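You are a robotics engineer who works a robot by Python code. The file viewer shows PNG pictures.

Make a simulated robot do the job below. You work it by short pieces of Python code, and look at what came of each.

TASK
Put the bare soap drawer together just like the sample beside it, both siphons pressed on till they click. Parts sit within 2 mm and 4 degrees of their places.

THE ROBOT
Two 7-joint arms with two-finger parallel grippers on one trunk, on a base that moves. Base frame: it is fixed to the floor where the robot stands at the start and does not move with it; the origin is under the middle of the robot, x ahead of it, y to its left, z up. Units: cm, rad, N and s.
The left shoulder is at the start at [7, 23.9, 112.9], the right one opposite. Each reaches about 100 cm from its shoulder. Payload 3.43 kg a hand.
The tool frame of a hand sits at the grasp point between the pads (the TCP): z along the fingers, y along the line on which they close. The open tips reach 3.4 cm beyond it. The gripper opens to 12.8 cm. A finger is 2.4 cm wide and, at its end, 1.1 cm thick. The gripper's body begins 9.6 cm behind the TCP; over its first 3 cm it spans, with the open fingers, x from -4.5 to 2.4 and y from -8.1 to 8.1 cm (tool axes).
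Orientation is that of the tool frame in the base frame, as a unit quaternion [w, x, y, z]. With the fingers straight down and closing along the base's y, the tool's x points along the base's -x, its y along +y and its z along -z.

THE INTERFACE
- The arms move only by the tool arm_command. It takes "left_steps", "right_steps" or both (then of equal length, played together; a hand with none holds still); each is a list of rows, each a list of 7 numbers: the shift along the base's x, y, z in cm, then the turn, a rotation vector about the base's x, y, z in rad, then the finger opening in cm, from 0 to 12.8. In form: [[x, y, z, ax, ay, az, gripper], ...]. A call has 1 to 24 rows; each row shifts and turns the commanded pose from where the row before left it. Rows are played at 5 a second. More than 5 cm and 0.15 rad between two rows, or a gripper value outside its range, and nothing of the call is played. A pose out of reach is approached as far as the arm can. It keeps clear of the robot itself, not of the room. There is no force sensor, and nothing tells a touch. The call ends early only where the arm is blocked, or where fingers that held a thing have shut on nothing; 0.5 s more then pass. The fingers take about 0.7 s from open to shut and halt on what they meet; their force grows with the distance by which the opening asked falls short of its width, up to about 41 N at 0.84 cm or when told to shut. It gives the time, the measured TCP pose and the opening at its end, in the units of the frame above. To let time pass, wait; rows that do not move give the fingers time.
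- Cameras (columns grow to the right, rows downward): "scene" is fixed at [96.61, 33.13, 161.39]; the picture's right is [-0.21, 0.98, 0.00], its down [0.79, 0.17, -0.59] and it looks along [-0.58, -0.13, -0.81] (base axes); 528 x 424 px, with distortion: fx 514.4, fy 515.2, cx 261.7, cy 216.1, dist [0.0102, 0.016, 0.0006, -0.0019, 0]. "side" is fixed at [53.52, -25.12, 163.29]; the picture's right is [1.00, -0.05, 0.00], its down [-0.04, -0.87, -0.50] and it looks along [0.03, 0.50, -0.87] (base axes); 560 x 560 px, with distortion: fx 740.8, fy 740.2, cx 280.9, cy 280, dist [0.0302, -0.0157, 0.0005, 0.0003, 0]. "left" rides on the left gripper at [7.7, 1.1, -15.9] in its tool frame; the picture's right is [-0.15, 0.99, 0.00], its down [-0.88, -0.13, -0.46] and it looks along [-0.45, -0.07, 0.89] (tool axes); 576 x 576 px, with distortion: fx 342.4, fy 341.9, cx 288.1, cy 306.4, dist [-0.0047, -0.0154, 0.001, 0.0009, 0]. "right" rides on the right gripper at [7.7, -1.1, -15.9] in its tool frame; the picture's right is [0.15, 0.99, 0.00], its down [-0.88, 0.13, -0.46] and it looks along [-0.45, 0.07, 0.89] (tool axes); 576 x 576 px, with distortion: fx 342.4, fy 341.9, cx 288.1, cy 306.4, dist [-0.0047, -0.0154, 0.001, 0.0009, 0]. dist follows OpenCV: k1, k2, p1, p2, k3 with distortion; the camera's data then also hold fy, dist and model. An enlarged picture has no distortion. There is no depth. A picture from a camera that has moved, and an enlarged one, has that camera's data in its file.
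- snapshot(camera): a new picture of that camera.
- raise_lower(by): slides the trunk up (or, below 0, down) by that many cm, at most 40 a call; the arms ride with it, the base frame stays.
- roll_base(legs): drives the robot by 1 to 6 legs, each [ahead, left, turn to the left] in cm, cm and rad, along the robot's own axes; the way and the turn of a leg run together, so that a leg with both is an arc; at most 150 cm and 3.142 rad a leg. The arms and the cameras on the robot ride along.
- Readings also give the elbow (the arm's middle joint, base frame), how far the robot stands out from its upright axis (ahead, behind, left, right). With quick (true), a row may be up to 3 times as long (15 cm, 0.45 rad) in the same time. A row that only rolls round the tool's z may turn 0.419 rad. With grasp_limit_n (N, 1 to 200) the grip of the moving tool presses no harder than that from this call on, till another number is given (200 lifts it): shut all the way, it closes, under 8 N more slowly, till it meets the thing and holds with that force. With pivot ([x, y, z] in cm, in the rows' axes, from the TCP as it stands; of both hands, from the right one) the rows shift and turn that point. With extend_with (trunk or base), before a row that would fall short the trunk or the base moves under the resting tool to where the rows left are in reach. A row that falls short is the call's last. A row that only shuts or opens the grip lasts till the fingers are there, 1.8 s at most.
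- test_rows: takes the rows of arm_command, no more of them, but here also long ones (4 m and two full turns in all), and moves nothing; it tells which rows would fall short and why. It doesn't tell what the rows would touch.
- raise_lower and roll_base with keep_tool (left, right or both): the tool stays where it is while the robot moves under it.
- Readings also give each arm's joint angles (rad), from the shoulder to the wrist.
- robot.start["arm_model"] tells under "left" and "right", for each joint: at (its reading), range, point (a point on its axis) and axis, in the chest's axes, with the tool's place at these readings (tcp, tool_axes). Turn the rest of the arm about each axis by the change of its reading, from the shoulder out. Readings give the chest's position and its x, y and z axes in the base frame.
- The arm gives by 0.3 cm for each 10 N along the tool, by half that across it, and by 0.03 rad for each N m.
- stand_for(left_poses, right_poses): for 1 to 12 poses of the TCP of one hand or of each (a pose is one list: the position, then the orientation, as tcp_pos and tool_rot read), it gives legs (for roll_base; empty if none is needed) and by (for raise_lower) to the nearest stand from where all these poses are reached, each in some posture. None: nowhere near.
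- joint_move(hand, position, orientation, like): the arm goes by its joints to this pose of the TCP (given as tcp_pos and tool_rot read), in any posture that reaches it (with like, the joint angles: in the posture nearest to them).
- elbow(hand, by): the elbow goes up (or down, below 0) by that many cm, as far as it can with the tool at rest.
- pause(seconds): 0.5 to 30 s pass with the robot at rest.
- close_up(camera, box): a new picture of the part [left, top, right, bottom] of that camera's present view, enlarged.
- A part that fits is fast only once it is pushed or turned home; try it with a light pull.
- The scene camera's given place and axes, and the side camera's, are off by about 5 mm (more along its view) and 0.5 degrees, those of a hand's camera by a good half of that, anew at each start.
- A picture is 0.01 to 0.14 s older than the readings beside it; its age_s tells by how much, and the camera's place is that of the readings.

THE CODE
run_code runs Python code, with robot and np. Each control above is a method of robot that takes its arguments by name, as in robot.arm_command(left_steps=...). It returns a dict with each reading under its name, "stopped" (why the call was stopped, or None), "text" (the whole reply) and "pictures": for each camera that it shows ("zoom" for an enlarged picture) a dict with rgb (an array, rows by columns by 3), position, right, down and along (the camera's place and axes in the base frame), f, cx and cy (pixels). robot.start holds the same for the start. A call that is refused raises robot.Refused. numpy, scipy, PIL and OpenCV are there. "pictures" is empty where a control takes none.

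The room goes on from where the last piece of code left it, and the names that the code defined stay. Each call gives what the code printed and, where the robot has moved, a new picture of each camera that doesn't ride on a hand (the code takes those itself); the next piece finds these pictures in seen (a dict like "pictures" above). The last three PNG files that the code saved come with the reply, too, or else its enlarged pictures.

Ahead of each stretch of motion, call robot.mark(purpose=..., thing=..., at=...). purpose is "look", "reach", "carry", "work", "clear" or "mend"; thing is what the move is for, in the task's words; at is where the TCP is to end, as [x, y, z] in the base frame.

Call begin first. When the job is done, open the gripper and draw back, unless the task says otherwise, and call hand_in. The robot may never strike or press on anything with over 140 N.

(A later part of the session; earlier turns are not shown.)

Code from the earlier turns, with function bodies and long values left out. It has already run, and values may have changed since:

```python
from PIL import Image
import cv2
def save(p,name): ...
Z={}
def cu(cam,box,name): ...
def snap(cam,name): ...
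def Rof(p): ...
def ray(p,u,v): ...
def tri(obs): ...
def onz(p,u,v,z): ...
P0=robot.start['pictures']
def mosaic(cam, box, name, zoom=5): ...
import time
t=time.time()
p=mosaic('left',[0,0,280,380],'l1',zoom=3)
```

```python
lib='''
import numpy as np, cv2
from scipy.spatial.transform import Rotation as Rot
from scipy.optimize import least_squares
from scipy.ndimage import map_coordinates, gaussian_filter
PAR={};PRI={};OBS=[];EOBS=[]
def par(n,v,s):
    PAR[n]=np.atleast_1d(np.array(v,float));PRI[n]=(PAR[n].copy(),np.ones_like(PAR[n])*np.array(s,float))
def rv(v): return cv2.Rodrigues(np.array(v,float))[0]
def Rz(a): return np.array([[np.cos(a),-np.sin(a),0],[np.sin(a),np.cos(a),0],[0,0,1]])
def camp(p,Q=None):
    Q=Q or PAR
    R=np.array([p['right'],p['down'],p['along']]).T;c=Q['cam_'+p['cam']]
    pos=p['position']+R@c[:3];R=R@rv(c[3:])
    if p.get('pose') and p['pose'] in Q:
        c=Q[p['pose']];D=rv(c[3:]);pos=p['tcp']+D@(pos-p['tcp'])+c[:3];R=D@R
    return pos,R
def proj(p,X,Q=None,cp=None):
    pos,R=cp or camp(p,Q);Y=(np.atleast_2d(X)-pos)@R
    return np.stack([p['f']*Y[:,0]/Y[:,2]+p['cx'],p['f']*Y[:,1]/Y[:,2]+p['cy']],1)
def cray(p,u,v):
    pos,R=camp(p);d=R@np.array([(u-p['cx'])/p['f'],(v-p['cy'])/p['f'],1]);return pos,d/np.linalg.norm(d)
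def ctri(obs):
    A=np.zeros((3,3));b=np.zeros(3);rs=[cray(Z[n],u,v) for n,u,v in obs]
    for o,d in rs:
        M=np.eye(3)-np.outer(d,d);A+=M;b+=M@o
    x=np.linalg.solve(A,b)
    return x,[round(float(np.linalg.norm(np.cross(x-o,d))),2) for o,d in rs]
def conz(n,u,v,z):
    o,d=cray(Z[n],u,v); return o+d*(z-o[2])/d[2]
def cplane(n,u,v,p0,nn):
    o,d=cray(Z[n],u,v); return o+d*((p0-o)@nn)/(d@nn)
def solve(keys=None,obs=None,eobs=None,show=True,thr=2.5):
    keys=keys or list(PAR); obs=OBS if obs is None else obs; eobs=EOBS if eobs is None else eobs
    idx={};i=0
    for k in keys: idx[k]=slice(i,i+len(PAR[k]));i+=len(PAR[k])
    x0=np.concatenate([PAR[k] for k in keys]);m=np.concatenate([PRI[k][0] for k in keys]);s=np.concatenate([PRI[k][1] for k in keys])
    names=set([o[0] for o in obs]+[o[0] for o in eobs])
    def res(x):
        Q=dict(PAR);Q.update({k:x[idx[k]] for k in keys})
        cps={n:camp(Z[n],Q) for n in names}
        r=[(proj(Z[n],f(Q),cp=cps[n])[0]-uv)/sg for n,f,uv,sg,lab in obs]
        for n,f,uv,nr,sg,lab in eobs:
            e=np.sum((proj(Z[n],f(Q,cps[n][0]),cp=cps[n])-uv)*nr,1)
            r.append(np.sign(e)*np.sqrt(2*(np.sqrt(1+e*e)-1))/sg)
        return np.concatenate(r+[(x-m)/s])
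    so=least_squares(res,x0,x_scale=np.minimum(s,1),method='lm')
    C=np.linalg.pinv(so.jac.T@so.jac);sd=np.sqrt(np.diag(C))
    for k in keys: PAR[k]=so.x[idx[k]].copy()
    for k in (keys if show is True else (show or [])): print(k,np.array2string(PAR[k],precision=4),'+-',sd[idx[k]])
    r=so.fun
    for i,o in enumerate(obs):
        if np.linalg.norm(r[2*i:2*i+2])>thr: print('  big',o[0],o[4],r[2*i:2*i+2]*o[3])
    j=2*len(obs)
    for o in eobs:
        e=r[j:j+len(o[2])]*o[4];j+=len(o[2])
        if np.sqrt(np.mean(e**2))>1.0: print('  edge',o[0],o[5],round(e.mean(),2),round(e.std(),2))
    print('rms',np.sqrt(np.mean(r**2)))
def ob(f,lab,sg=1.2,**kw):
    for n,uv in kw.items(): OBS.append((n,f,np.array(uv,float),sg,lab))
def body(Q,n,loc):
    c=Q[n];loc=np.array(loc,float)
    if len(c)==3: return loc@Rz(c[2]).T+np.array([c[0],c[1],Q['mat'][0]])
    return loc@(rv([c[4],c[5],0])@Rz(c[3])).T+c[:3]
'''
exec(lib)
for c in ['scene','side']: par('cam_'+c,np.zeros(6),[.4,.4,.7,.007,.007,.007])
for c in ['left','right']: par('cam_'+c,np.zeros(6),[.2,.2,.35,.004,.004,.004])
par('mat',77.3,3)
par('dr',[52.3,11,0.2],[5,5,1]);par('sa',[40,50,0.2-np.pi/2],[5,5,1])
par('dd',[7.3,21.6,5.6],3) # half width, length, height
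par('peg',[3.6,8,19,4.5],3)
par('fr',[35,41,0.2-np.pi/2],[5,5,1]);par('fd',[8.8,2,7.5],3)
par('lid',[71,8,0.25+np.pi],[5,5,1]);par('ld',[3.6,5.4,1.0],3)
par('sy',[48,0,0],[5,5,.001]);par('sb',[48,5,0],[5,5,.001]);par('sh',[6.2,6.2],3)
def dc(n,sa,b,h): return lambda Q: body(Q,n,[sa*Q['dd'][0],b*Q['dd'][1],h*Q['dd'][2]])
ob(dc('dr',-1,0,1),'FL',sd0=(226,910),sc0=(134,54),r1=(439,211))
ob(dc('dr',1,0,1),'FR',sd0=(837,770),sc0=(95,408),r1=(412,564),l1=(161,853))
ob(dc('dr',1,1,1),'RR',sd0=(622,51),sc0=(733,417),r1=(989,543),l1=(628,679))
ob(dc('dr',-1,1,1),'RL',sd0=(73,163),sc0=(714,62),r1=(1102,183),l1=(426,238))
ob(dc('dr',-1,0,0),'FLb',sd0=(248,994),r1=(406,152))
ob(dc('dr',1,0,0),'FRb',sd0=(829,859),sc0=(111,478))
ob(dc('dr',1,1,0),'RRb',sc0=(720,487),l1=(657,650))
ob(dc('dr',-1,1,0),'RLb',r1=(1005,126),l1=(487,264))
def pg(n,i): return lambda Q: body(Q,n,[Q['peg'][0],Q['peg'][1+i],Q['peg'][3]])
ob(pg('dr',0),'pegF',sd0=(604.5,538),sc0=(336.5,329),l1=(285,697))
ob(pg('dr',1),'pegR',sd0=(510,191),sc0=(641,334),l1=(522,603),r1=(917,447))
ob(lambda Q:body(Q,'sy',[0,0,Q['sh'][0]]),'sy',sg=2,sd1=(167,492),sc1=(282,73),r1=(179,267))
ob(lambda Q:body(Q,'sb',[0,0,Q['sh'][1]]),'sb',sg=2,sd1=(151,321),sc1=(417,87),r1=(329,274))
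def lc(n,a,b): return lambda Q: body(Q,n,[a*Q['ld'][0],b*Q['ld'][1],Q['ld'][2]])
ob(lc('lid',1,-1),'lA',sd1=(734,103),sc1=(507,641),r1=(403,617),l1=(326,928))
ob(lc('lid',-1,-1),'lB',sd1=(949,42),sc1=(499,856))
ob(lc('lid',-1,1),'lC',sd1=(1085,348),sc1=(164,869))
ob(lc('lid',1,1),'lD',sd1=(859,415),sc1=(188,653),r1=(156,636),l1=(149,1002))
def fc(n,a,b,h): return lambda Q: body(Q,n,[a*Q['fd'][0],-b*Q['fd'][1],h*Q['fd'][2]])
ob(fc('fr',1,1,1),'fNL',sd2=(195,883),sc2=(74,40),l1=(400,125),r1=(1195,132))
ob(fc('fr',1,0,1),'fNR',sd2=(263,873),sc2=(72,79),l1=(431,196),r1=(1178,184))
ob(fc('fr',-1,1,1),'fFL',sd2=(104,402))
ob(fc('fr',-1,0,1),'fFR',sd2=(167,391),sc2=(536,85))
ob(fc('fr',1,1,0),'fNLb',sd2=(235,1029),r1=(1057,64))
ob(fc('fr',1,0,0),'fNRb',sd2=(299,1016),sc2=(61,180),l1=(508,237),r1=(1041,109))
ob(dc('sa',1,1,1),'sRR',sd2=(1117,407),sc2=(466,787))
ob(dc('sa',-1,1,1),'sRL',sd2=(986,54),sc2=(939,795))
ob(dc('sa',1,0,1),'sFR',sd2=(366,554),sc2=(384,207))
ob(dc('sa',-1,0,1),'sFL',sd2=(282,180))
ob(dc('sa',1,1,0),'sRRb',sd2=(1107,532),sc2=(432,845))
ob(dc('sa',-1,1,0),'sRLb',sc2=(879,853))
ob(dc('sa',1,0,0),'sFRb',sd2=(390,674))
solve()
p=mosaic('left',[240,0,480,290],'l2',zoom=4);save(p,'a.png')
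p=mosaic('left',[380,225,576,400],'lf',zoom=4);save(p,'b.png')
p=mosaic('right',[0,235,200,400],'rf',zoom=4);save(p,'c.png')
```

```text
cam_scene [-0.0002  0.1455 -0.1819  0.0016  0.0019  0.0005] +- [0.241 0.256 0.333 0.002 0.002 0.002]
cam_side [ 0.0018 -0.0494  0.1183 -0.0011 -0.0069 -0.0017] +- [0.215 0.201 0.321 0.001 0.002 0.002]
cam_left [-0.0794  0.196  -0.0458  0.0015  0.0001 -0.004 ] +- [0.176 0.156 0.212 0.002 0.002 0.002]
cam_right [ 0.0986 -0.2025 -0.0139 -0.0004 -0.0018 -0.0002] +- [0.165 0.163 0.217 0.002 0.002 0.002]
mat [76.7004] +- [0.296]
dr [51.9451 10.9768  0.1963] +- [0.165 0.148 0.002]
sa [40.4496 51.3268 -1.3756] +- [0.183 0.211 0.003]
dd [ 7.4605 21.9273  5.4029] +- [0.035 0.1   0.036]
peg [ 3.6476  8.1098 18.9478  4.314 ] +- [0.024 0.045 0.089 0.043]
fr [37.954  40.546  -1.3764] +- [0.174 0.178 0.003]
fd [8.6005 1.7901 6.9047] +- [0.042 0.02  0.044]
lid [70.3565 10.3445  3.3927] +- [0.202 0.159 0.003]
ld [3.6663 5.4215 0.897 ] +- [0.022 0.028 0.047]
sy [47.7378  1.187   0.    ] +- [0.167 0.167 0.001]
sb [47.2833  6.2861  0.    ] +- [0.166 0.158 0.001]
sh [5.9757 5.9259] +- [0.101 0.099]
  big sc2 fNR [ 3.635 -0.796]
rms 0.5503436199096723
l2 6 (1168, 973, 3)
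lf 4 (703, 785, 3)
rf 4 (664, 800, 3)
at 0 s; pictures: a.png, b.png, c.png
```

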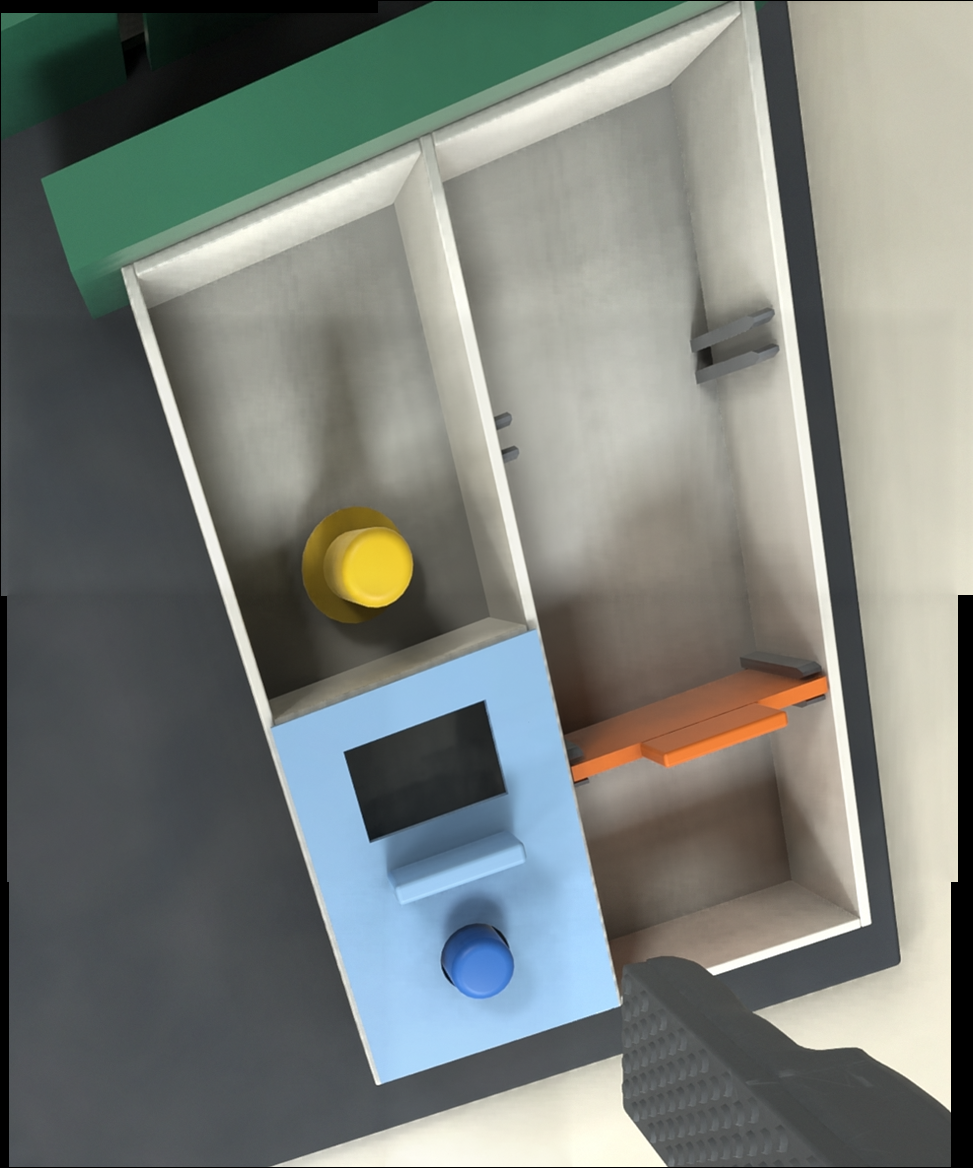

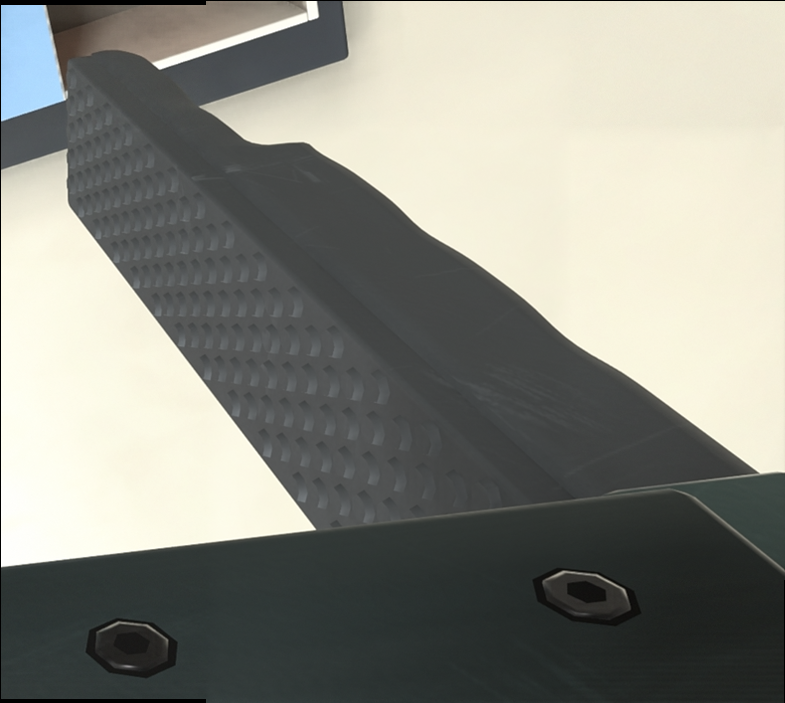

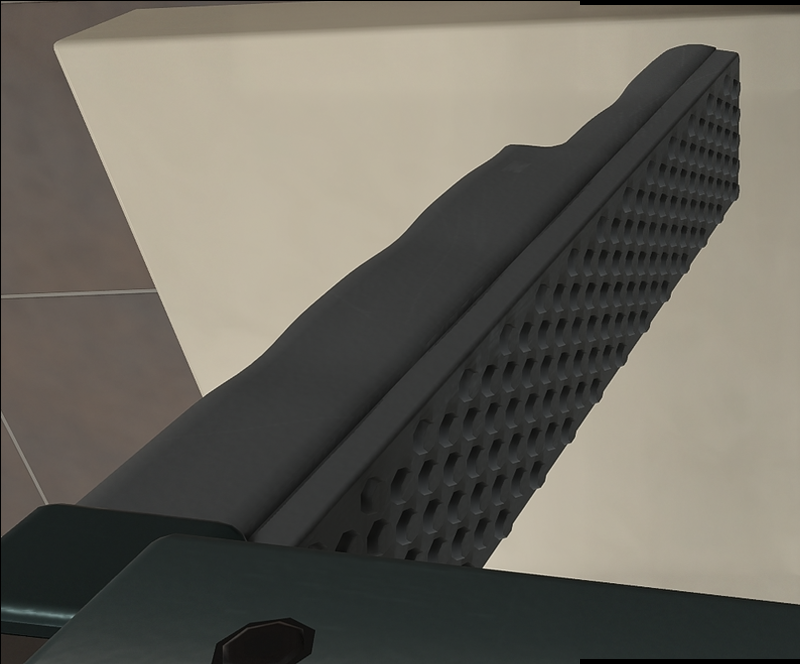

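```python
def Rq(q): return Rot.from_quat([q[1],q[2],q[3],q[0]]).as_matrix()
st=robot.start
T0={h:(np.array(st[h+'_tcp_pos']),Rq(st[h+'_tool_rot'])) for h in ['left','right']}
par('tip',[1.15,6.4,3.4],[.1,.05,.08])
def tp(T,sx,sy,op=12.8): return lambda Q: T[0]+T[1]@np.array([sx*Q['tip'][0],sy*(Q['tip'][1]-6.4+op/2),Q['tip'][2]])
for n,h in [('r1','right'),('rf','right'),('l1','left'),('lf','left')]:
    print(n,(Z[n]['position']-T0[h][0])@T0[h][1], T0[h][1].T@Rof(Z[n]))
ob(tp(T0['right'],1,-1),'t',sg=3,rf=(739,54));ob(tp(T0['right'],-1,-1),'t',sg=3,rf=(739,196))
ob(tp(T0['right'],1,1),'t',sg=3,r1=(516,172));ob(tp(T0['right'],-1,1),'t',sg=3,r1=(474,302))
ob(tp(T0['left'],1,1),'t',sg=3,lf=(68,62),sc2=(713,249));ob(tp(T0['left'],-1,1),'t',sg=3,lf=(69,203),sc2=(714,318))
ob(tp(T0['left'],1,-1),'t',sg=3,l1=(578,829));ob(tp(T0['left'],-1,-1),'t',sg=3,l1=(609,926))
ob(dc('sa',1,0,1),'sFR',l2=(121,268));ob(dc('sa',-1,1,1),'sRL',l2=(871,923));ob(dc('sa',1,1,1),'sRR',l2=(376,1085))
solve()
def loc(n,X):
    c=PAR[n]; return (np.array(X)-[c[0],c[1],PAR['mat'][0]])@Rz(c[2])
def show(lab,n,**kw):
    x,e=ctri([(k,*v) for k,v in kw.items()]); print(lab,loc(n,x),x,e); return x
show('s yellow top','sa',sd2=(617,362),sc2=(529,379),l2=(378,567))
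show('s blue top','sa',sd2=(985,292),sc2=(583,677),l2=(480,964))
show('s lid FL','sa',sd2=(688,285),sc2=(641,474),l2=(537,629))
show('s lid FR','sa',sd2=(744,470),sc2=(428,471),l2=(274,727))
show('s lid RR','sa',sd2=(1112,401),sc2=(471,781),l2=(381,1083))
show('s lid RL','sa',sd2=(1044,219),sc2=(706,783),l2=(620,1005))
show('s div tab L front','sa',sd2=(773,93),sc2=(839,557),l2=(785,712))
show('s div tab R rear','sa',sc2=(746,567),l2=(668,766))
show('s div top L front','sa',sd2=(760,102),sc2=(875,586),l2=(826,678))
show('s div top L rear','sa',sc2=(878,597),l2=(828,692))
show('s front top R front','sa',sd2=(299,560),sc2=(354,140),l2=(42,180))
show('s front top R rear','sa',sd2=(362,548),sc2=(358,181))
show('s front top L front','sa',sd2=(205,125),sd0=(0,0))
print(loc('sa',conz('sd2',205,125,PAR['mat'][0]+6.9)),loc('sa',conz('sd2',264,114,PAR['mat'][0]+6.9)))
show('div top -y -x','dr',sd1=(583,505),sc1=(158,356),r1=(108,524))
show('div top -y +x','dr',sd1=(599,502),sc1=(156,365),r1=(108,532))
show('div top +y -x','dr',sd1=(522,281),sc1=(357,359),r1=(290,517))
show('div top +y +x','dr',sd1=(536,278),sc1=(356,368),r1=(290,525))
show('div tab -y +x','dr',sd1=(584,415),sc1=(198,336),r1=(161,565))
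show('div tab +y +x','dr',sd1=(556,311),sc1=(292,338),r1=(246,562))
show('railR top outer R','dr',sd0=(751,819),sc0=(83,350),r1=(398,509))
show('railR top outer L','dr',sd0=(696,829),sc0=(86,321),r1=(398,486))
show('railL top outer R','dr',sd0=(385,905),sc0=(107,137),r1=(412,301))
show('railL top outer L','dr',sd0=(329,915),sc0=(110,110),r1=(412,271))
show('railL bot outer L','dr',sd0=(339,1004),r1=(380,207))
show('railR bot outer L','dr',sd0=(692,924),r1=(369,408))
for u,v in [(692,924),(755,910),(404,992)]: print('rail foot',loc('dr',conz('sd0',u,v,PAR['mat'][0])))
for u,v in [(380,207),(393,206),(369,408),(381,407)]: print('rail foot r1',loc('dr',conz('r1',u,v,PAR['mat'][0])))
c=PAR['fr'];nn=Rz(c[2])[:,1];p0=np.array([c[0],c[1],0])
for n,u,v in [('sc2',171,109),('sc2',188,109),('sc2',157,181),('sc2',173,182),('sc2',408,113),('sc2',424,113),('l1',558,161),('l1',579,151),('l1',599,194),('l1',616,186)]: print('slot',n,loc('fr',cplane(n,u,v,p0,nn)))
c=PAR['dr'];nn=Rz(c[2])[:,0];p0=body(PAR,'dr',[-6.75,0,0])
for n,u,v in [('sc0',513,149),('sc0',521,149),('sc0',532,149),('sc0',541,149),('sc0',519,77),('sc0',539,77)]: print('guide',n,loc('dr',cplane(n,u,v,p0,nn)))
show('lid handle a','lid',sd1=(857,200),sc1=(347,682),l1=(253,1002))
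show('lid handle b','lid',sd1=(963,171),sc1=(338,785))
show('lid hole','lid',sd1=(937.5,297.5),sc1=(262,754.5))
show('s lid handle R','sa',sd2=(899,343),sc2=(518,583),l2=(397,896))
show('s lid handle L','sa',sd2=(870,254),sc2=(626,584),l2=(523,852))
```

```text
r1 [  7.562  -1.092 -15.973] [[ 0.148 -0.88  -0.452]
 [ 0.989  0.132  0.067]
 [ 0.    -0.457  0.89 ]]
rf [  7.562  -1.092 -15.973] [[ 0.148 -0.88  -0.452]
 [ 0.989  0.132  0.067]
 [ 0.    -0.457  0.89 ]]
l1 [  7.668   1.214 -15.842] [[-0.149 -0.881 -0.45 ]
 [ 0.989 -0.133 -0.067]
 [-0.    -0.455  0.891]]
lf [  7.668   1.214 -15.842] [[-0.149 -0.881 -0.45 ]
 [ 0.989 -0.133 -0.067]
 [-0.    -0.455  0.891]]
cam_scene [-0.1036 -0.0675 -0.3084  0.0011  0.0013  0.0011] +- [0.176 0.163 0.137 0.002 0.002 0.001]
cam_side [-0.1216  0.07   -0.2388 -0.0017 -0.0067 -0.0013] +- [0.151 0.133 0.152 0.001 0.001 0.001]
cam_left [-0.1809  0.3577 -0.1982  0.005  -0.0011 -0.0024] +- [0.045 0.06  0.107 0.002 0.001 0.001]
cam_right [-0.1433 -0.4376 -0.212  -0.0017 -0.0016  0.0009] +- [0.046 0.056 0.12  0.002 0.002 0.001]
mat [76.7052] +- [0.113]
dr [51.8093 10.7455  0.1956] +- [0.058 0.04  0.001]
sa [40.3023 51.1762 -1.3756] +- [0.051 0.051 0.002]
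dd [ 7.4823 21.982   5.4173] +- [0.013 0.032 0.027]
peg [ 3.6595  8.1276 18.9944  4.3288] +- [0.018 0.029 0.036 0.038]
fr [37.7991 40.3915 -1.3768] +- [0.052 0.047 0.002]
fd [8.6175 1.7952 6.914 ] +- [0.02  0.018 0.031]
lid [70.2661 10.1015  3.3923] +- [0.068 0.052 0.002]
ld [3.6763 5.4355 0.9026] +- [0.015 0.015 0.046]
sy [47.5818  0.9344  0.    ] +- [0.074 0.061 0.001]
sb [47.1295  6.0463  0.    ] +- [0.07  0.059 0.001]
sh [5.9812 5.9325] +- [0.096 0.094]
tip [1.1453 6.4433 3.4188] +- [0.018 0.031 0.074]
  big sc2 fNR [ 3.79  -0.762]
rms 0.5751797214949972
s yellow top [3.711 8.122 7.113] [48.99  49.112 83.818] [0.01, 0.04, 0.04]
s blue top [ 3.704 18.912  7.086] [59.573 51.211 83.791] [0.1, 0.02, 0.11]
s lid FL [ 0.012 10.974  5.746] [51.07  53.294 82.452] [0.02, 0.03, 0.04]
s lid FR [ 7.29  10.981  5.693] [52.489 46.155 82.398] [0.01, 0.03, 0.04]
s lid RR [ 7.36  21.869  5.673] [63.184 48.199 82.379] [0.01, 0.01, 0.01]
s lid RL [-0.043 21.837  5.714] [61.716 55.455 82.419] [0.02, 0.02, 0.02]
s div tab L front [-5.238 14.814  7.529] [53.818 59.188 84.235] [0.02, 0.02, 0.03]
s div tab R rear [-2.171 15.173  7.445] [54.765 56.25  84.15 ] [0.0, 0.0]
s div top L front [-7.161 14.804  5.391] [53.436 61.074 82.096] [0.03, 0.01, 0.03]
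s div top L rear [-7.166 15.206  5.378] [53.829 61.156 82.084] [0.0, 0.0]
s front top R front [ 8.601 -1.875  6.993] [40.132 42.375 83.698] [0.03, 0.01, 0.03]
s front top R rear [ 8.637 -0.11   6.989] [41.87  42.682 83.695] [0.04, 0.04]
s front top L front [77.556 -1.997 86.757] [ 53.389 -25.293 163.462] [0.0, 0.0]
[-8.748 -1.877  6.9  ] [-8.768 -0.088  6.9  ]
div top -y -x [  5.325 -11.666   4.943] [59.3    0.337 81.648] [0.05, 0.03, 0.03]
div top -y +x [  5.73  -11.681   4.957] [59.7    0.401 81.662] [0.01, 0.01, 0.01]
div top +y -x [ 5.358 -4.686  4.92 ] [57.976  7.19  81.625] [0.02, 0.01, 0.01]
div top +y +x [ 5.746 -4.683  4.931] [58.356  7.269 81.637] [0.05, 0.04, 0.01]
div tab -y +x [ 5.719 -9.771  7.072] [59.319  2.272 83.777] [0.02, 0.01, 0.02]
div tab +y +x [ 5.754 -6.581  7.04 ] [58.733  5.408 83.745] [0.05, 0.06, 0.01]
railR top outer R [ 5.105 -0.636  5.133] [56.941 11.114 81.838] [0.09, 0.05, 0.08]
railR top outer L [ 3.891 -0.657  5.204] [55.754 10.857 81.909] [0.09, 0.06, 0.03]
railL top outer R [-3.867 -0.669  5.126] [48.146  9.338 81.832] [0.07, 0.04, 0.07]
railL top outer L [-5.117 -0.684  5.166] [46.922  9.08  81.871] [0.07, 0.04, 0.04]
railL bot outer L [-5.357 -0.863  0.159] [46.722  8.858 76.864] [0.01, 0.01]
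railR bot outer L [ 3.696 -0.834  0.002] [55.597 10.645 76.707] [0.01, 0.01]
rail foot [ 3.692 -0.847  0.   ]
rail foot [ 5.325 -0.865  0.   ]
rail foot [-3.717 -0.87   0.   ]
rail foot r1 [-5.291 -0.839  0.   ]
rail foot r1 [-5.309 -0.348  0.   ]
rail foot r1 [ 3.705 -0.822  0.   ]
rail foot r1 [ 3.679 -0.333  0.   ]
slot sc2 [4.815 0.    5.018]
slot sc2 [4.17  0.    5.035]
slot sc2 [4.764 0.    0.052]
slot sc2 [ 4.123  0.    -0.002]
slot sc2 [-4.2   -0.     4.992]
slot sc2 [-4.805  0.     5.008]
slot l1 [4.881 0.    4.903]
slot l1 [ 4.125 -0.     4.92 ]
slot l1 [ 4.825 -0.     0.05 ]
slot l1 [ 4.131 -0.     0.074]
guide sc0 [-6.75  14.485  0.32 ]
guide sc0 [-6.75  14.799  0.328]
guide sc0 [-6.75  15.232  0.34 ]
guide sc0 [-6.75  15.586  0.349]
guide sc0 [-6.75  14.621  5.3  ]
guide sc0 [-6.75  15.376  5.319]
lid handle a [ 1.792 -0.521  2.346] [68.401 10.162 79.051] [0.24, 0.22, 0.24]
lid handle b [-1.782 -0.387  2.811] [71.896 10.919 79.516] [0.03, 0.03]
lid hole [0.004 2.6   0.945] [70.907  7.582 77.65 ] [0.0, 0.0]
s lid handle R [ 5.469 15.996  7.675] [57.055 48.914 84.38 ] [0.03, 0.03, 0.02]
s lid handle L [ 1.975 15.992  7.719] [56.373 52.341 84.424] [0.02, 0.02, 0.01]
at 0 s; pictures: none, as the robot has not moved
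```

```python
def orth(M):
    u,s,v=np.linalg.svd(M);return u@v
HE={'left':(np.array([7.7,1.1,-15.9]),orth(np.array([[-0.1485,-0.8805,-0.451],[0.989,-0.1325,-0.0675],[0,-0.456,0.8905]]))),
    'right':(np.array([7.7,-1.1,-15.9]),orth(np.array([[0.1485,-0.8805,-0.451],[0.989,0.1325,0.0675],[0,-0.456,0.8905]])))}
TR={}
def tool(Q,k):
    c=Q[k];return TR[k][0]+c[:3],rv(c[3:])@TR[k][1]
def camp(p,Q=None):
    Q=Q or PAR;c=Q['cam_'+p['cam']]
    if 'pose' in p:
        t,Rt=tool(Q,p['pose']);pos=t+Rt@HE[p['cam']][0];R=Rt@HE[p['cam']][1]
    else: pos=p['position'];R=Rof(p)
    return pos+R@c[:3],R@rv(c[3:])
def newpose(k,r,p,h='left'):
    t=np.array(r[h+'_tcp_pos']);R=Rq(r[h+'_tool_rot'])
    R2=orth(Rof(p))@HE[h][1].T;t2=p['position']-R2@HE[h][0]
    print(k,'tcp',t,'by cam',t2,'drot',Rot.from_matrix(R2@R.T).as_rotvec())
    TR[k]=((t+t2)/2,orth(R+R2));par(k,np.zeros(6),[.07,.07,.07,.002,.002,.002])
newpose('L0',st,Z['l1']);newpose('R0',st,Z['r1'],'right')
for n in ['l1','l2','lf']: Z[n]['pose']='L0'
for n in ['r1','rf']: Z[n]['pose']='R0'
OBS[:]=[o for o in OBS if o[4]!='t' and not(o[0]=='sc2' and o[4]=='fNR')]
def tp(k,sx,sy,op=12.8):
    def f(Q):
        t,R=tool(Q,k);return t+R@np.array([sx*Q['tip'][0],sy*(Q['tip'][1]-6.4+op/2),Q['tip'][2]])
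    return f
ob(tp('R0',1,-1),'t',sg=3,rf=(739,54));ob(tp('R0',-1,-1),'t',sg=3,rf=(739,196))
ob(tp('R0',1,1),'t',sg=3,r1=(516,172));ob(tp('R0',-1,1),'t',sg=3,r1=(474,302))
ob(tp('L0',1,1),'t',sg=3,lf=(68,62),sc2=(713,249));ob(tp('L0',-1,1),'t',sg=3,lf=(69,203),sc2=(714,318))
ob(tp('L0',1,-1),'t',sg=3,l1=(578,829));ob(tp('L0',-1,-1),'t',sg=3,l1=(609,926))
def seg(fa,fb,n=14,lo=.06,hi=.94):
    t=np.linspace(lo,hi,n)[:,None]
    return lambda Q,c: fa(Q)*(1-t)+fb(Q)*t
def bseg(b,fl,n=14,lo=.06,hi=.94):
    t=np.linspace(lo,hi,n)[:,None]
    def f(Q,c):
        A,B=fl(Q);return body(Q,b,np.array(A)*(1-t)+np.array(B)*t)
    return f
def circ(b,fl,a0=0,a1=360,n=24):
    # angles counted from the direction toward the camera
    an=np.radians(np.linspace(a0,a1,n))
    def f(Q,c):
        x,y,z,r=fl(Q);B=body(Q,b,[[x,y,z],[x+1,y,z],[x,y+1,z]]);e1=B[1]-B[0];e2=B[2]-B[0];d=c-B[0]
        a=an+np.arctan2(d@e2,d@e1);return B[0]+r*(np.cos(a)[:,None]*e1+np.sin(a)[:,None]*e2)
    return f
def sil(b,fl,s,n=12):
    t=np.linspace(0,1,n)[:,None]
    def f(Q,c):
        x,y,z0,z1,r=fl(Q);A,B=body(Q,b,[[x,y,z0],[x,y,z1]]);w=np.cross(B-A,c-A);w/=np.linalg.norm(w)
        return A*(1-t)+B*t+s*r*w
    return f
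def findedge(n,f,lab,w=5,thr=4,pol=0,sg=1.5,minn=4,tol=1.2):
    p=Z[n];cp=camp(p)
    if 'sm' not in p: p['sm']=gaussian_filter(p['rgb'].astype(np.float32),(0.8,0.8,0))
    uv=proj(p,f(PAR,cp[0]),cp=cp);tg=np.gradient(uv,axis=0);tg/=np.linalg.norm(tg,axis=1)[:,None];nr=np.stack([-tg[:,1],tg[:,0]],1)
    H,W=p['rgb'].shape[:2];ss=np.arange(-w-1,w+1.01,.5);off=np.full(len(uv),np.nan)
    for i in range(len(uv)):
        P=uv[i]+ss[:,None,None]*nr[i]+np.arange(-2,2.1,1)[None,:,None]*tg[i]
        if P[...,0].min()<3 or P[...,1].min()<3 or P[...,0].max()>W-4 or P[...,1].max()>H-4: continue
        pr=np.stack([map_coordinates(p['sm'][...,c],[P[...,1],P[...,0]],order=1).mean(1) for c in range(3)],1)
        if pr.sum(1).min()<1: continue
        d=pr[2:]-pr[:-2]
        if isinstance(pol,np.ndarray): g=np.abs(d@pol)
        else: g=np.linalg.norm(d,axis=1)/1.73 if pol==0 else pol*d.mean(1)
        j=np.argmax(g)
        if j==0 or j==len(g)-1 or g[j]<thr: continue
        off[i]=ss[j+1]+.5*.5*(g[j-1]-g[j+1])/(g[j-1]-2*g[j]+g[j+1])
    ok=np.isfinite(off)
    if ok.sum()<minn: return None
    straight=abs(nr@nr[0]).min()>.99
    A=np.stack([np.ones(len(uv)),np.linspace(-1,1,len(uv))],1) if straight else np.c_[np.ones(len(uv)),nr]
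    best=None;rng=np.random.default_rng(0);ii=np.where(ok)[0]
    for _ in range(60):
        s=rng.choice(ii,A.shape[1],replace=False);c=np.linalg.lstsq(A[s],off[s],rcond=None)[0]
        if np.abs(A@c).max()>1.3*w: continue
        e=np.nan_to_num(np.abs(A@c-off),nan=9);sc=np.minimum(e,tol).sum()
        if best is None or sc<best[0]: best=(sc,e<tol)
    if best is None or best[1].sum()<minn: return None
    ok=best[1]
    return (n,(lambda Q,c,f=f,ok=ok:f(Q,c)[ok]),(uv+np.nan_to_num(off)[:,None]*nr)[ok],nr[ok],sg,lab)
def addedges(n,model,tag,**kw):
    EOBS[:]=[o for o in EOBS if not(o[0]==n and o[5].startswith(tag+':'))]
    got=0
    for lab,f,*pol in model:
        k=dict(kw)
        if pol: k['pol']=pol[0]
        e=findedge(n,f,tag+':'+lab,**k)
        if e: EOBS.append(e);got+=1
    return got
par('wl',[0.3,11.0],[.05,.2])
def rim(b):
    M=[]
    def rect(lab,fl,pol):
        for i in range(4):
            def g(Q,i=i):
                a0,a1,b0,b1=fl(Q);h=Q['dd'][2];C=[(a0,b0,h),(a1,b0,h),(a1,b1,h),(a0,b1,h)];return C[i],C[(i+1)%4]
            M.append((lab+str(i),bseg(b,g,n=24 if lab in 'oL' else 16,lo=.04,hi=.96),pol))
    rect('o',lambda Q:(-Q['dd'][0],Q['dd'][0],0,Q['dd'][1]),-1)
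    rect('L',lambda Q:(-Q['dd'][0]+Q['wl'][0],-Q['wl'][0]/2,Q['wl'][0],Q['dd'][1]-Q['wl'][0]),1)
    rect('F',lambda Q:(Q['wl'][0]/2,Q['dd'][0]-Q['wl'][0],Q['wl'][0],Q['wl'][1]-Q['wl'][0]/2),1)
    rect('R',lambda Q:(Q['wl'][0]/2,Q['dd'][0]-Q['wl'][0],Q['wl'][1]+Q['wl'][0]/2,Q['dd'][1]-Q['wl'][0]),1)
    return M
par('pr',[0.35,0.5],.2)
def pegm(b,which=(0,1)):
    return [('top%d'%i,circ(b,lambda Q,i=i:(Q['peg'][0],Q['peg'][1+i],Q['peg'][3],Q['pr'][0]),0,340,18)) for i in which]
par('sd',[0.95,1.55,0.3],.2)
def sipm(b,z0=1.5,z1=5.2):
    return [('s%d'%s,sil(b,lambda Q:(0,0,z0,z1,Q['sd'][0]),s)) for s in (1,-1)]+[('fb',circ(b,lambda Q:(0,0,0,Q['sd'][1]),-80,80,18)),('ft1',circ(b,lambda Q:(0,0,Q['sd'][2],Q['sd'][1]),92,132,8)),('ft2',circ(b,lambda Q:(0,0,Q['sd'][2],Q['sd'][1]),-132,-92,8))]
def overlay(n,models,fn,crop=None,sc=1,dots=True):
    p=Z[n];cp=camp(p);im=p['rgb'].copy();o=np.zeros(2)
    if crop: im=im[crop[1]:crop[3],crop[0]:crop[2]];o=np.array(crop[:2])
    im=cv2.resize(im,None,fx=sc,fy=sc,interpolation=cv2.INTER_CUBIC)
    tf=lambda uv:(((uv-o+.5)*sc-.5)*16).astype(np.int32)
    for m in models:
        cv2.polylines(im,[tf(np.clip(proj(p,m[1](PAR,cp[0]),cp=cp),-5000,5000))],False,(255,0,255),1,cv2.LINE_AA,4)
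    if dots:
      for e in EOBS:
        if e[0]==n:
            for q in tf(e[2]): cv2.circle(im,(int(q[0]),int(q[1])),24,(0,255,0),-1,cv2.LINE_AA,4)
    Image.fromarray(im).save(fn)
t=time.time()
for it in range(2):
    for n in ['sd0','sc0','l1','r1']: print(n,addedges(n,rim('dr'),'dr',w=3,thr=5,minn=6),addedges(n,pegm('dr'),'peg',w=3,minn=10))
    for n in ['sd1','sc1','r1']:
        for b in ['sy','sb']: addedges(n,sipm(b),b,w=5 if it==0 else 3)
    solve(show=it==1)
print(time.time()-t)
overlay('sd0',rim('dr')+pegm('dr'),'a.png');overlay('r1',rim('dr')+pegm('dr')+sipm('sy')+sipm('sb'),'b.png')
```

```text
L0 tcp [ 55.64  43.86 104.83] by cam [ 55.655  43.979 104.764] drot [ 0.     0.001 -0.   ]
R0 tcp [ 35.94  -3.99 108.08] by cam [ 36.094  -3.987 108.16 ] drot [-0.    -0.001 -0.001]
sd0 16 2
sc0 16 2
l1 10 2
r1 9 1
  edge sd0 dr:L3 2.42 0.17
  edge sc0 dr:R0 2.21 0.14
  edge sc1 sy:fb -1.05 0.8
  edge sc1 sb:fb 1.08 0.48
rms 0.3818787309811254
sd0 16 2
sc0 16 2
l1 12 2
r1 12 1
cam_scene [-0.2109 -0.0593 -0.2591  0.0004  0.0031 -0.0007] +- [0.131 0.124 0.17  0.001 0.001 0.001]
cam_side [ 0.0386 -0.0148 -0.1382 -0.0015 -0.0077 -0.0016] +- [0.124 0.106 0.172 0.001 0.001 0.001]
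cam_left [-0.1182  0.2838 -0.1526  0.0028  0.0013 -0.0022] +- [0.051 0.061 0.103 0.002 0.002 0.002]
cam_right [-0.2072 -0.2762 -0.148  -0.0017  0.0003  0.0017] +- [0.051 0.057 0.119 0.002 0.002 0.002]
mat [76.8086] +- [0.126]
dr [51.8974 10.8215  0.1968] +- [0.065 0.057 0.002]
sa [40.3397 51.2342 -1.3747] +- [0.076 0.084 0.002]
dd [ 7.4952 21.994   5.3463] +- [0.015 0.043 0.021]
peg [ 3.6666  8.1528 19.007   4.2769] +- [0.01  0.019 0.038 0.023]
fr [37.8744 40.4655 -1.3755] +- [0.07  0.071 0.002]
fd [8.6024 1.7967 6.8633] +- [0.023 0.019 0.03 ]
lid [70.3332 10.2311  3.3929] +- [0.081 0.069 0.003]
ld [3.6691 5.4298 0.805 ] +- [0.015 0.016 0.035]
sy [47.662   1.0199 -0.    ] +- [0.071 0.066 0.001]
sb [47.2181  6.1523 -0.    ] +- [0.067 0.06  0.001]
sh [5.8704 5.8221] +- [0.088 0.085]
tip [1.144  6.4342 3.4202] +- [0.018 0.03  0.074]
L0 [ 0.007  -0.0198  0.0077  0.0003  0.0012  0.0004] +- [0.063 0.067 0.061 0.002 0.002 0.002]
R0 [-0.0098  0.0255 -0.012   0.0008 -0.0009  0.0002] +- [0.063 0.066 0.062 0.002 0.002 0.002]
wl [ 0.2839 10.9949] +- [0.003 0.022]
pr [0.3821 0.5   ] +- [0.005 0.2  ]
sd [0.9036 1.4742 0.2266] +- [0.005 0.007 0.05 ]
  edge sd0 dr:L3 1.08 0.36
rms 0.31408648237121234
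7.852644443511963
at 0 s; pictures: a.png, b.png
```

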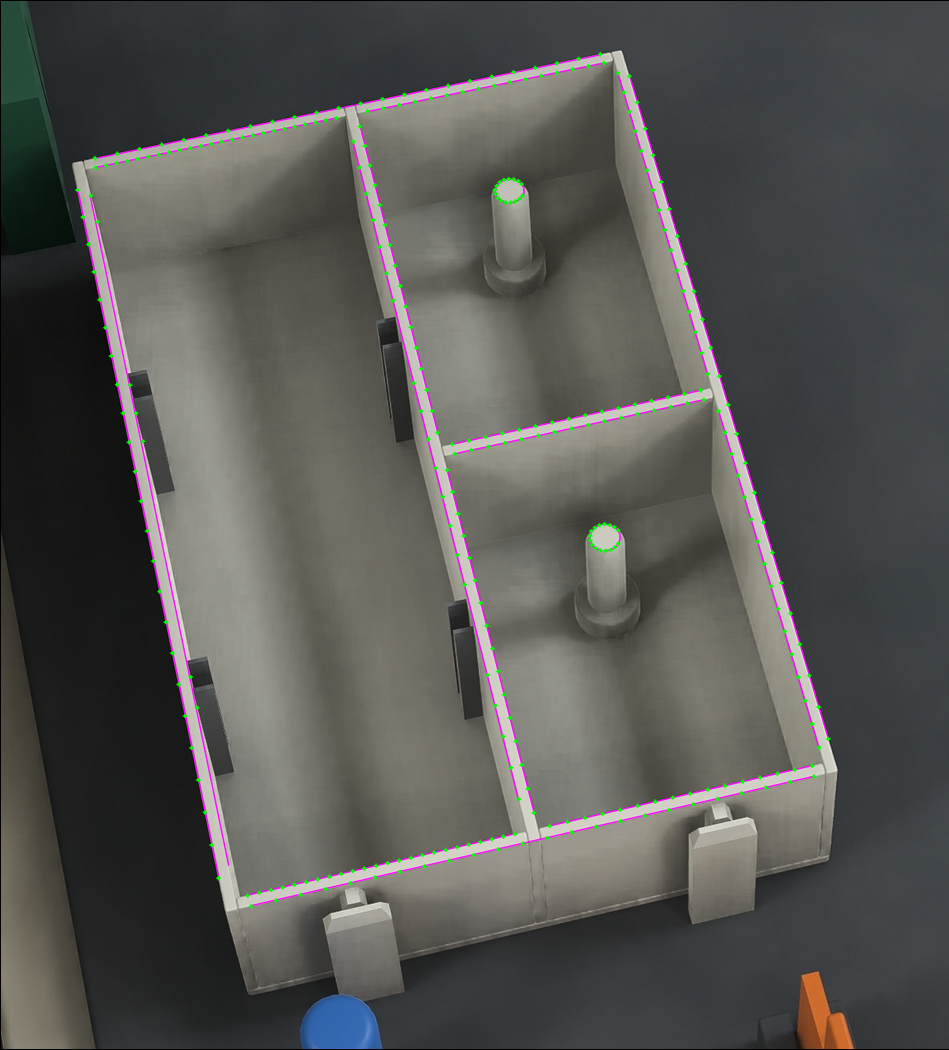

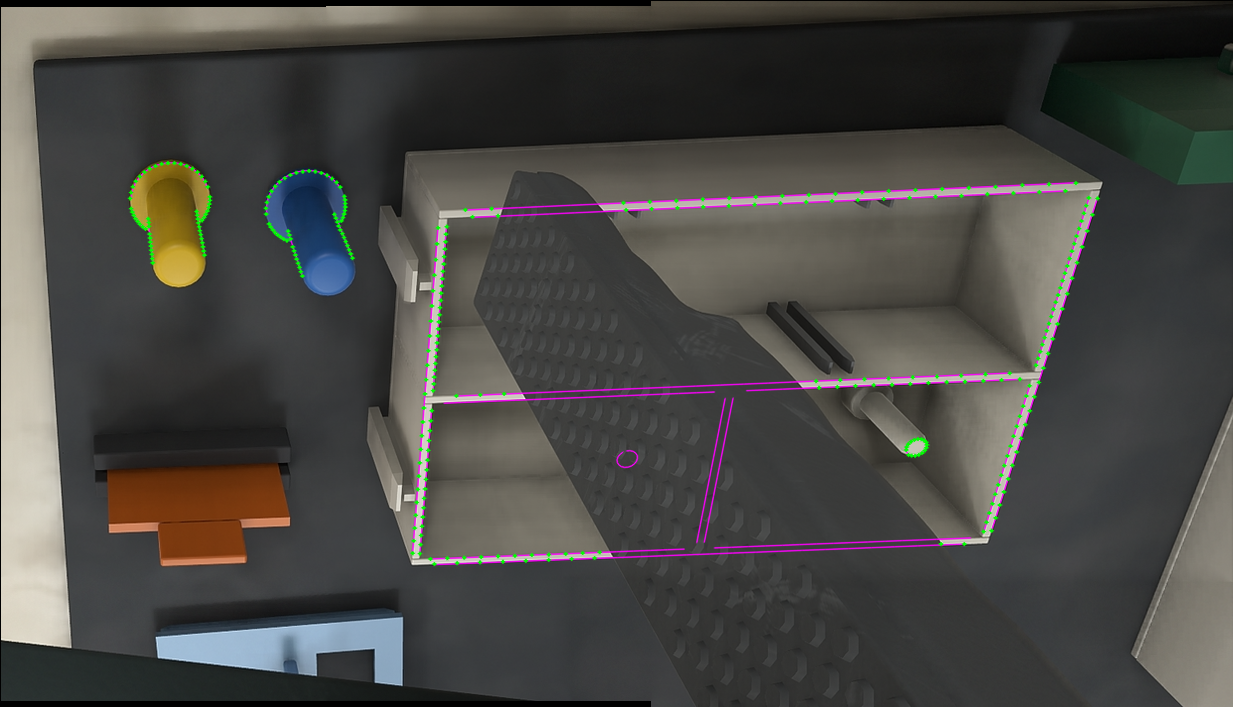

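```python
TH=PAR['dr'][2];RD=np.diag([-1.,1,-1])
CMD={'p':tool(PAR,'L0')[0].copy(),'R':RD.copy(),'g':12.8}
def Ry(psi): return Rz(psi)@RD
def yaw(R): 
    M=R@RD;return np.arctan2(M[1,0],M[0,0])
def path(pts,turn=(0,0,0),g=None,n=None,vmax=4.0,start=None,rw=(0,1),rad=4.0,g0=None):
    # rounded polyline, eased; turn = total rotation vector
    P=[np.array(CMD['p'] if start is None else start,float)]+[np.array(p,float) for p in pts]
    C=[P[0]]
    for i in range(1,len(P)-1):
        a=P[i-1]-P[i];b=P[i+1]-P[i];la=np.linalg.norm(a);lb=np.linalg.norm(b)
        r=rad[i-1] if isinstance(rad,(list,tuple)) else rad
        A=P[i]+a/la*min(r,la*(1 if i==1 else .5));B=P[i]+b/lb*min(r,lb*(1 if i==len(P)-2 else .5))
        C+=[(1-t)**2*A+2*t*(1-t)*P[i]+t*t*B for t in np.linspace(0,1,12)]
    C=np.array(C+[P[-1]]);s=np.r_[0,np.cumsum(np.linalg.norm(np.diff(C,axis=0),axis=1)+1e-9)]
    turn=np.array(turn,float);g0=CMD['g'] if g0 is None else g0;g=g0 if g is None else g
    def ease(t,a=.25):
        t=np.clip(t,0,1);v=1/(1-a)
        return np.where(t<a,v*t*t/2/a,np.where(t>1-a,1-v*(1-t)**2/2/a,v*(t-a/2)))
    m=n or 2
    while True:
        t=np.linspace(0,1,m+1);u=ease(t)*s[-1]
        X=np.stack([np.interp(u,s,C[:,k]) for k in range(3)],1);w=ease((t-rw[0])/(rw[1]-rw[0]),.15)
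        d=np.diff(X,axis=0);dr=np.diff(w)[:,None]*turn
        if np.linalg.norm(d,axis=1).max()<=vmax and np.linalg.norm(dr,axis=1).max()<=.145: break
        m+=1
    return [[*map(float,d[i]),*map(float,dr[i]),float(g)] for i in range(m)]
def play(rows,**kw):
    global last
    for i in range(0,len(rows),24):
        ch=rows[i:i+24];last=robot.arm_command(left_steps=ch,**kw)
        for r in ch: CMD['p']=CMD['p']+r[:3];CMD['R']=rv(r[3:6])@CMD['R'];CMD['g']=r[6]
        R=Rq(last['left_tool_rot'])
        print('t',last['time'],'stopped',last['stopped'],'cmd',CMD['p'],'meas',last['left_tcp_pos'],'d',np.array(last['left_tcp_pos'])-CMD['p'],'drot',Rot.from_matrix(R@CMD['R'].T).as_rotvec(),'open',last['left_opening'])
        if last['stopped']: print(last['text']);break
    return last
def D(a,b,z): return body(PAR,'dr',[a,b,z])
sy=body(PAR,'sy',[0,0,0]);sb=body(PAR,'sb',[0,0,0]);ez=np.array([0,0,1.])
def test(way):
    p=CMD['p'];ps=yaw(CMD['R']);ps=ps if ps>-1.5 else ps+2*np.pi;rows=[]
    for q,psi,g in way: rows.append([*map(float,q-p),0,0,float(psi-ps),g]);p=q;ps=psi
    print(robot.test_rows(left_steps=rows)['text'])
H=TH+np.pi/2
test([(sy+12*ez,H,4),(sy+6.4*ez,H,4),(sy+14*ez,H,0),(D(3.67,8.15,14),H,0),(D(3.67,8.15,7),H,0),(D(3.67,8.15,13),H,4),(sb+12*ez,H,4),(sb+6.4*ez,H,4),(sb+14*ez,H,0),(D(3.67,19,14),H,0),(D(3.67,19,7),H,0),(D(3.67,19,14),H,0),(D(5.5,-8.2,14),H,3),(D(5.5,-8.2,8.5),H,3),(D(-3.67,15,17),TH+np.pi,0),(D(-3.67,15,9),TH+np.pi,0),(body(PAR,'lid',[0,0,15]),TH+np.pi,3),(body(PAR,'lid',[0,0,4.5]),TH+np.pi,3),(D(3.67,16,14),TH,0),(body(PAR,'fr',[0,-.9,14]),H,3),(body(PAR,'fr',[0,-.9,8]),H,3),(D(0,-1,16),TH+np.pi,0),(D(0,-1,8),TH+np.pi,0)])
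rows=path([sy+11.5*ez],turn=(0,0,H),g=4.0);print(len(rows));print(robot.test_rows(left_steps=rows)['text'])
```

```text
every row is in reach
16
every row is in reach
at 0 s; pictures: scene, side
```

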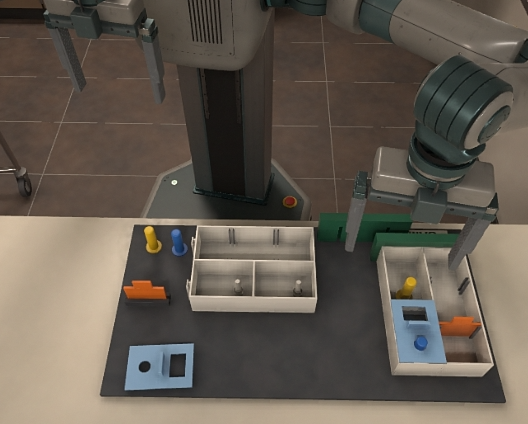

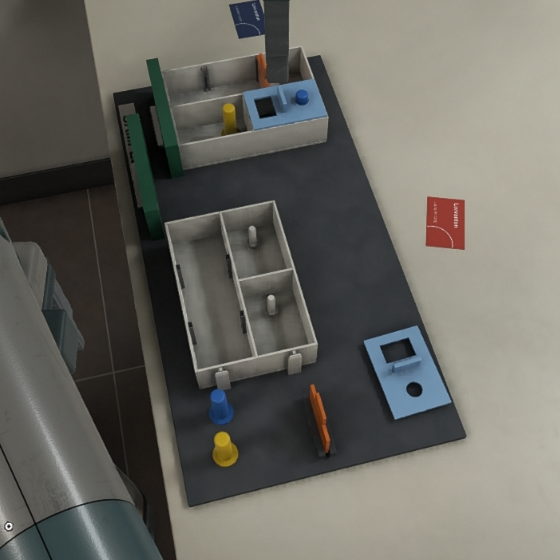

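```python
robot.mark(purpose='reach',thing='yellow siphon',at=[round(float(v),1) for v in sy+6.4*ez])
r=play(rows);print(r['text'])
p=snap('left','a')
```

```text
t 4.2 stopped None cmd [47.662  1.02  88.309] meas [47.44, 0.99, 88.56] d [-0.222 -0.03   0.251] drot [ 0.005 -0.004 -0.004] open 4.03
time: 4.2
left_tcp_pos: [47.44, 0.99, 88.56]
left_tool_rot: [-0.003, 0.772, -0.636, 0.0]
left_opening: 4.03
left_joint angles: [1.532, 0.328, -1.545, 2.047, -1.602, 1.606, 0.342]
left_elbow: [48.84, 34.55, 111.36]
right_tcp_pos: [36.04, -4.0, 108.1]
right_tool_rot: [-0.001, 0.0, 1.0, -0.001]
right_opening: 12.83
right_joint angles: [1.765, 0.307, -1.136, 2.253, -1.107, 1.822, -1.096]
right_elbow: [47.86, -34.1, 122.4]
left joints allow a turn about the tool's z of: [3.316, -2.618]
trunk travel left (down, up): [-60.9, 33.1]
robot x, y, heading: [0.08, 0.38, 0.003]
stands out: [56.4, 29.9, 40.7, 42.2]
chest position: [0.5, -0.04, 112.88]
chest axes: [[1.0, -0.0001, -0.0042], [0.0001, 1.0, 0.0001], [0.0042, -0.0001, 1.0]]
at 4 s; pictures: scene, side, a.png
```

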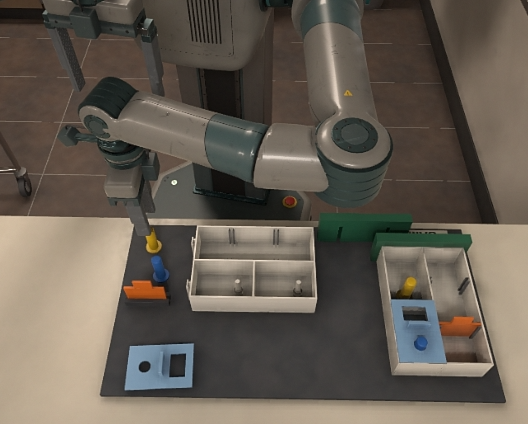

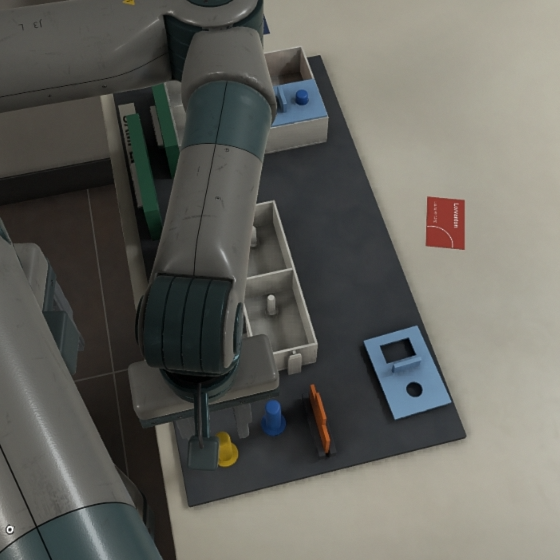

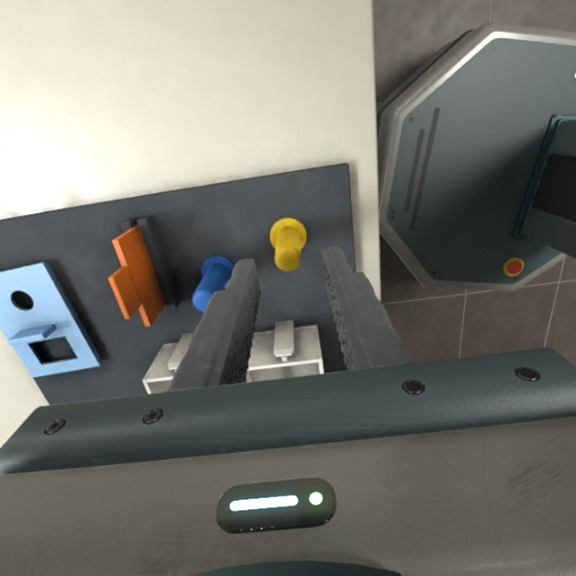

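```python
def hand(k,box,zoom=3,cam='left',name=None):
    name=name or 'h'+k
    p=mosaic(cam,box,name,zoom=zoom)
    if k not in TR: newpose(k,last,p,cam)
    p['pose']=k;return p
p=hand('L1',[0,150,390,420]);save(p,'a.png')
p=mosaic('side',[180,315,475,515],'sd3',zoom=4);save(p,'b.png')
p=mosaic('scene',[92,195,210,405],'sc3');save(p,'c.png')
```

```text
hL1 6 (821, 1174, 3)
L1 tcp [47.44  0.99 88.56] by cam [47.448  1.024 88.497] drot [0.    0.    0.003]
sd3 6 (799, 1180, 3)
sc3 6 (1046, 588, 3)
at 4 s; pictures: a.png, b.png, c.png
```

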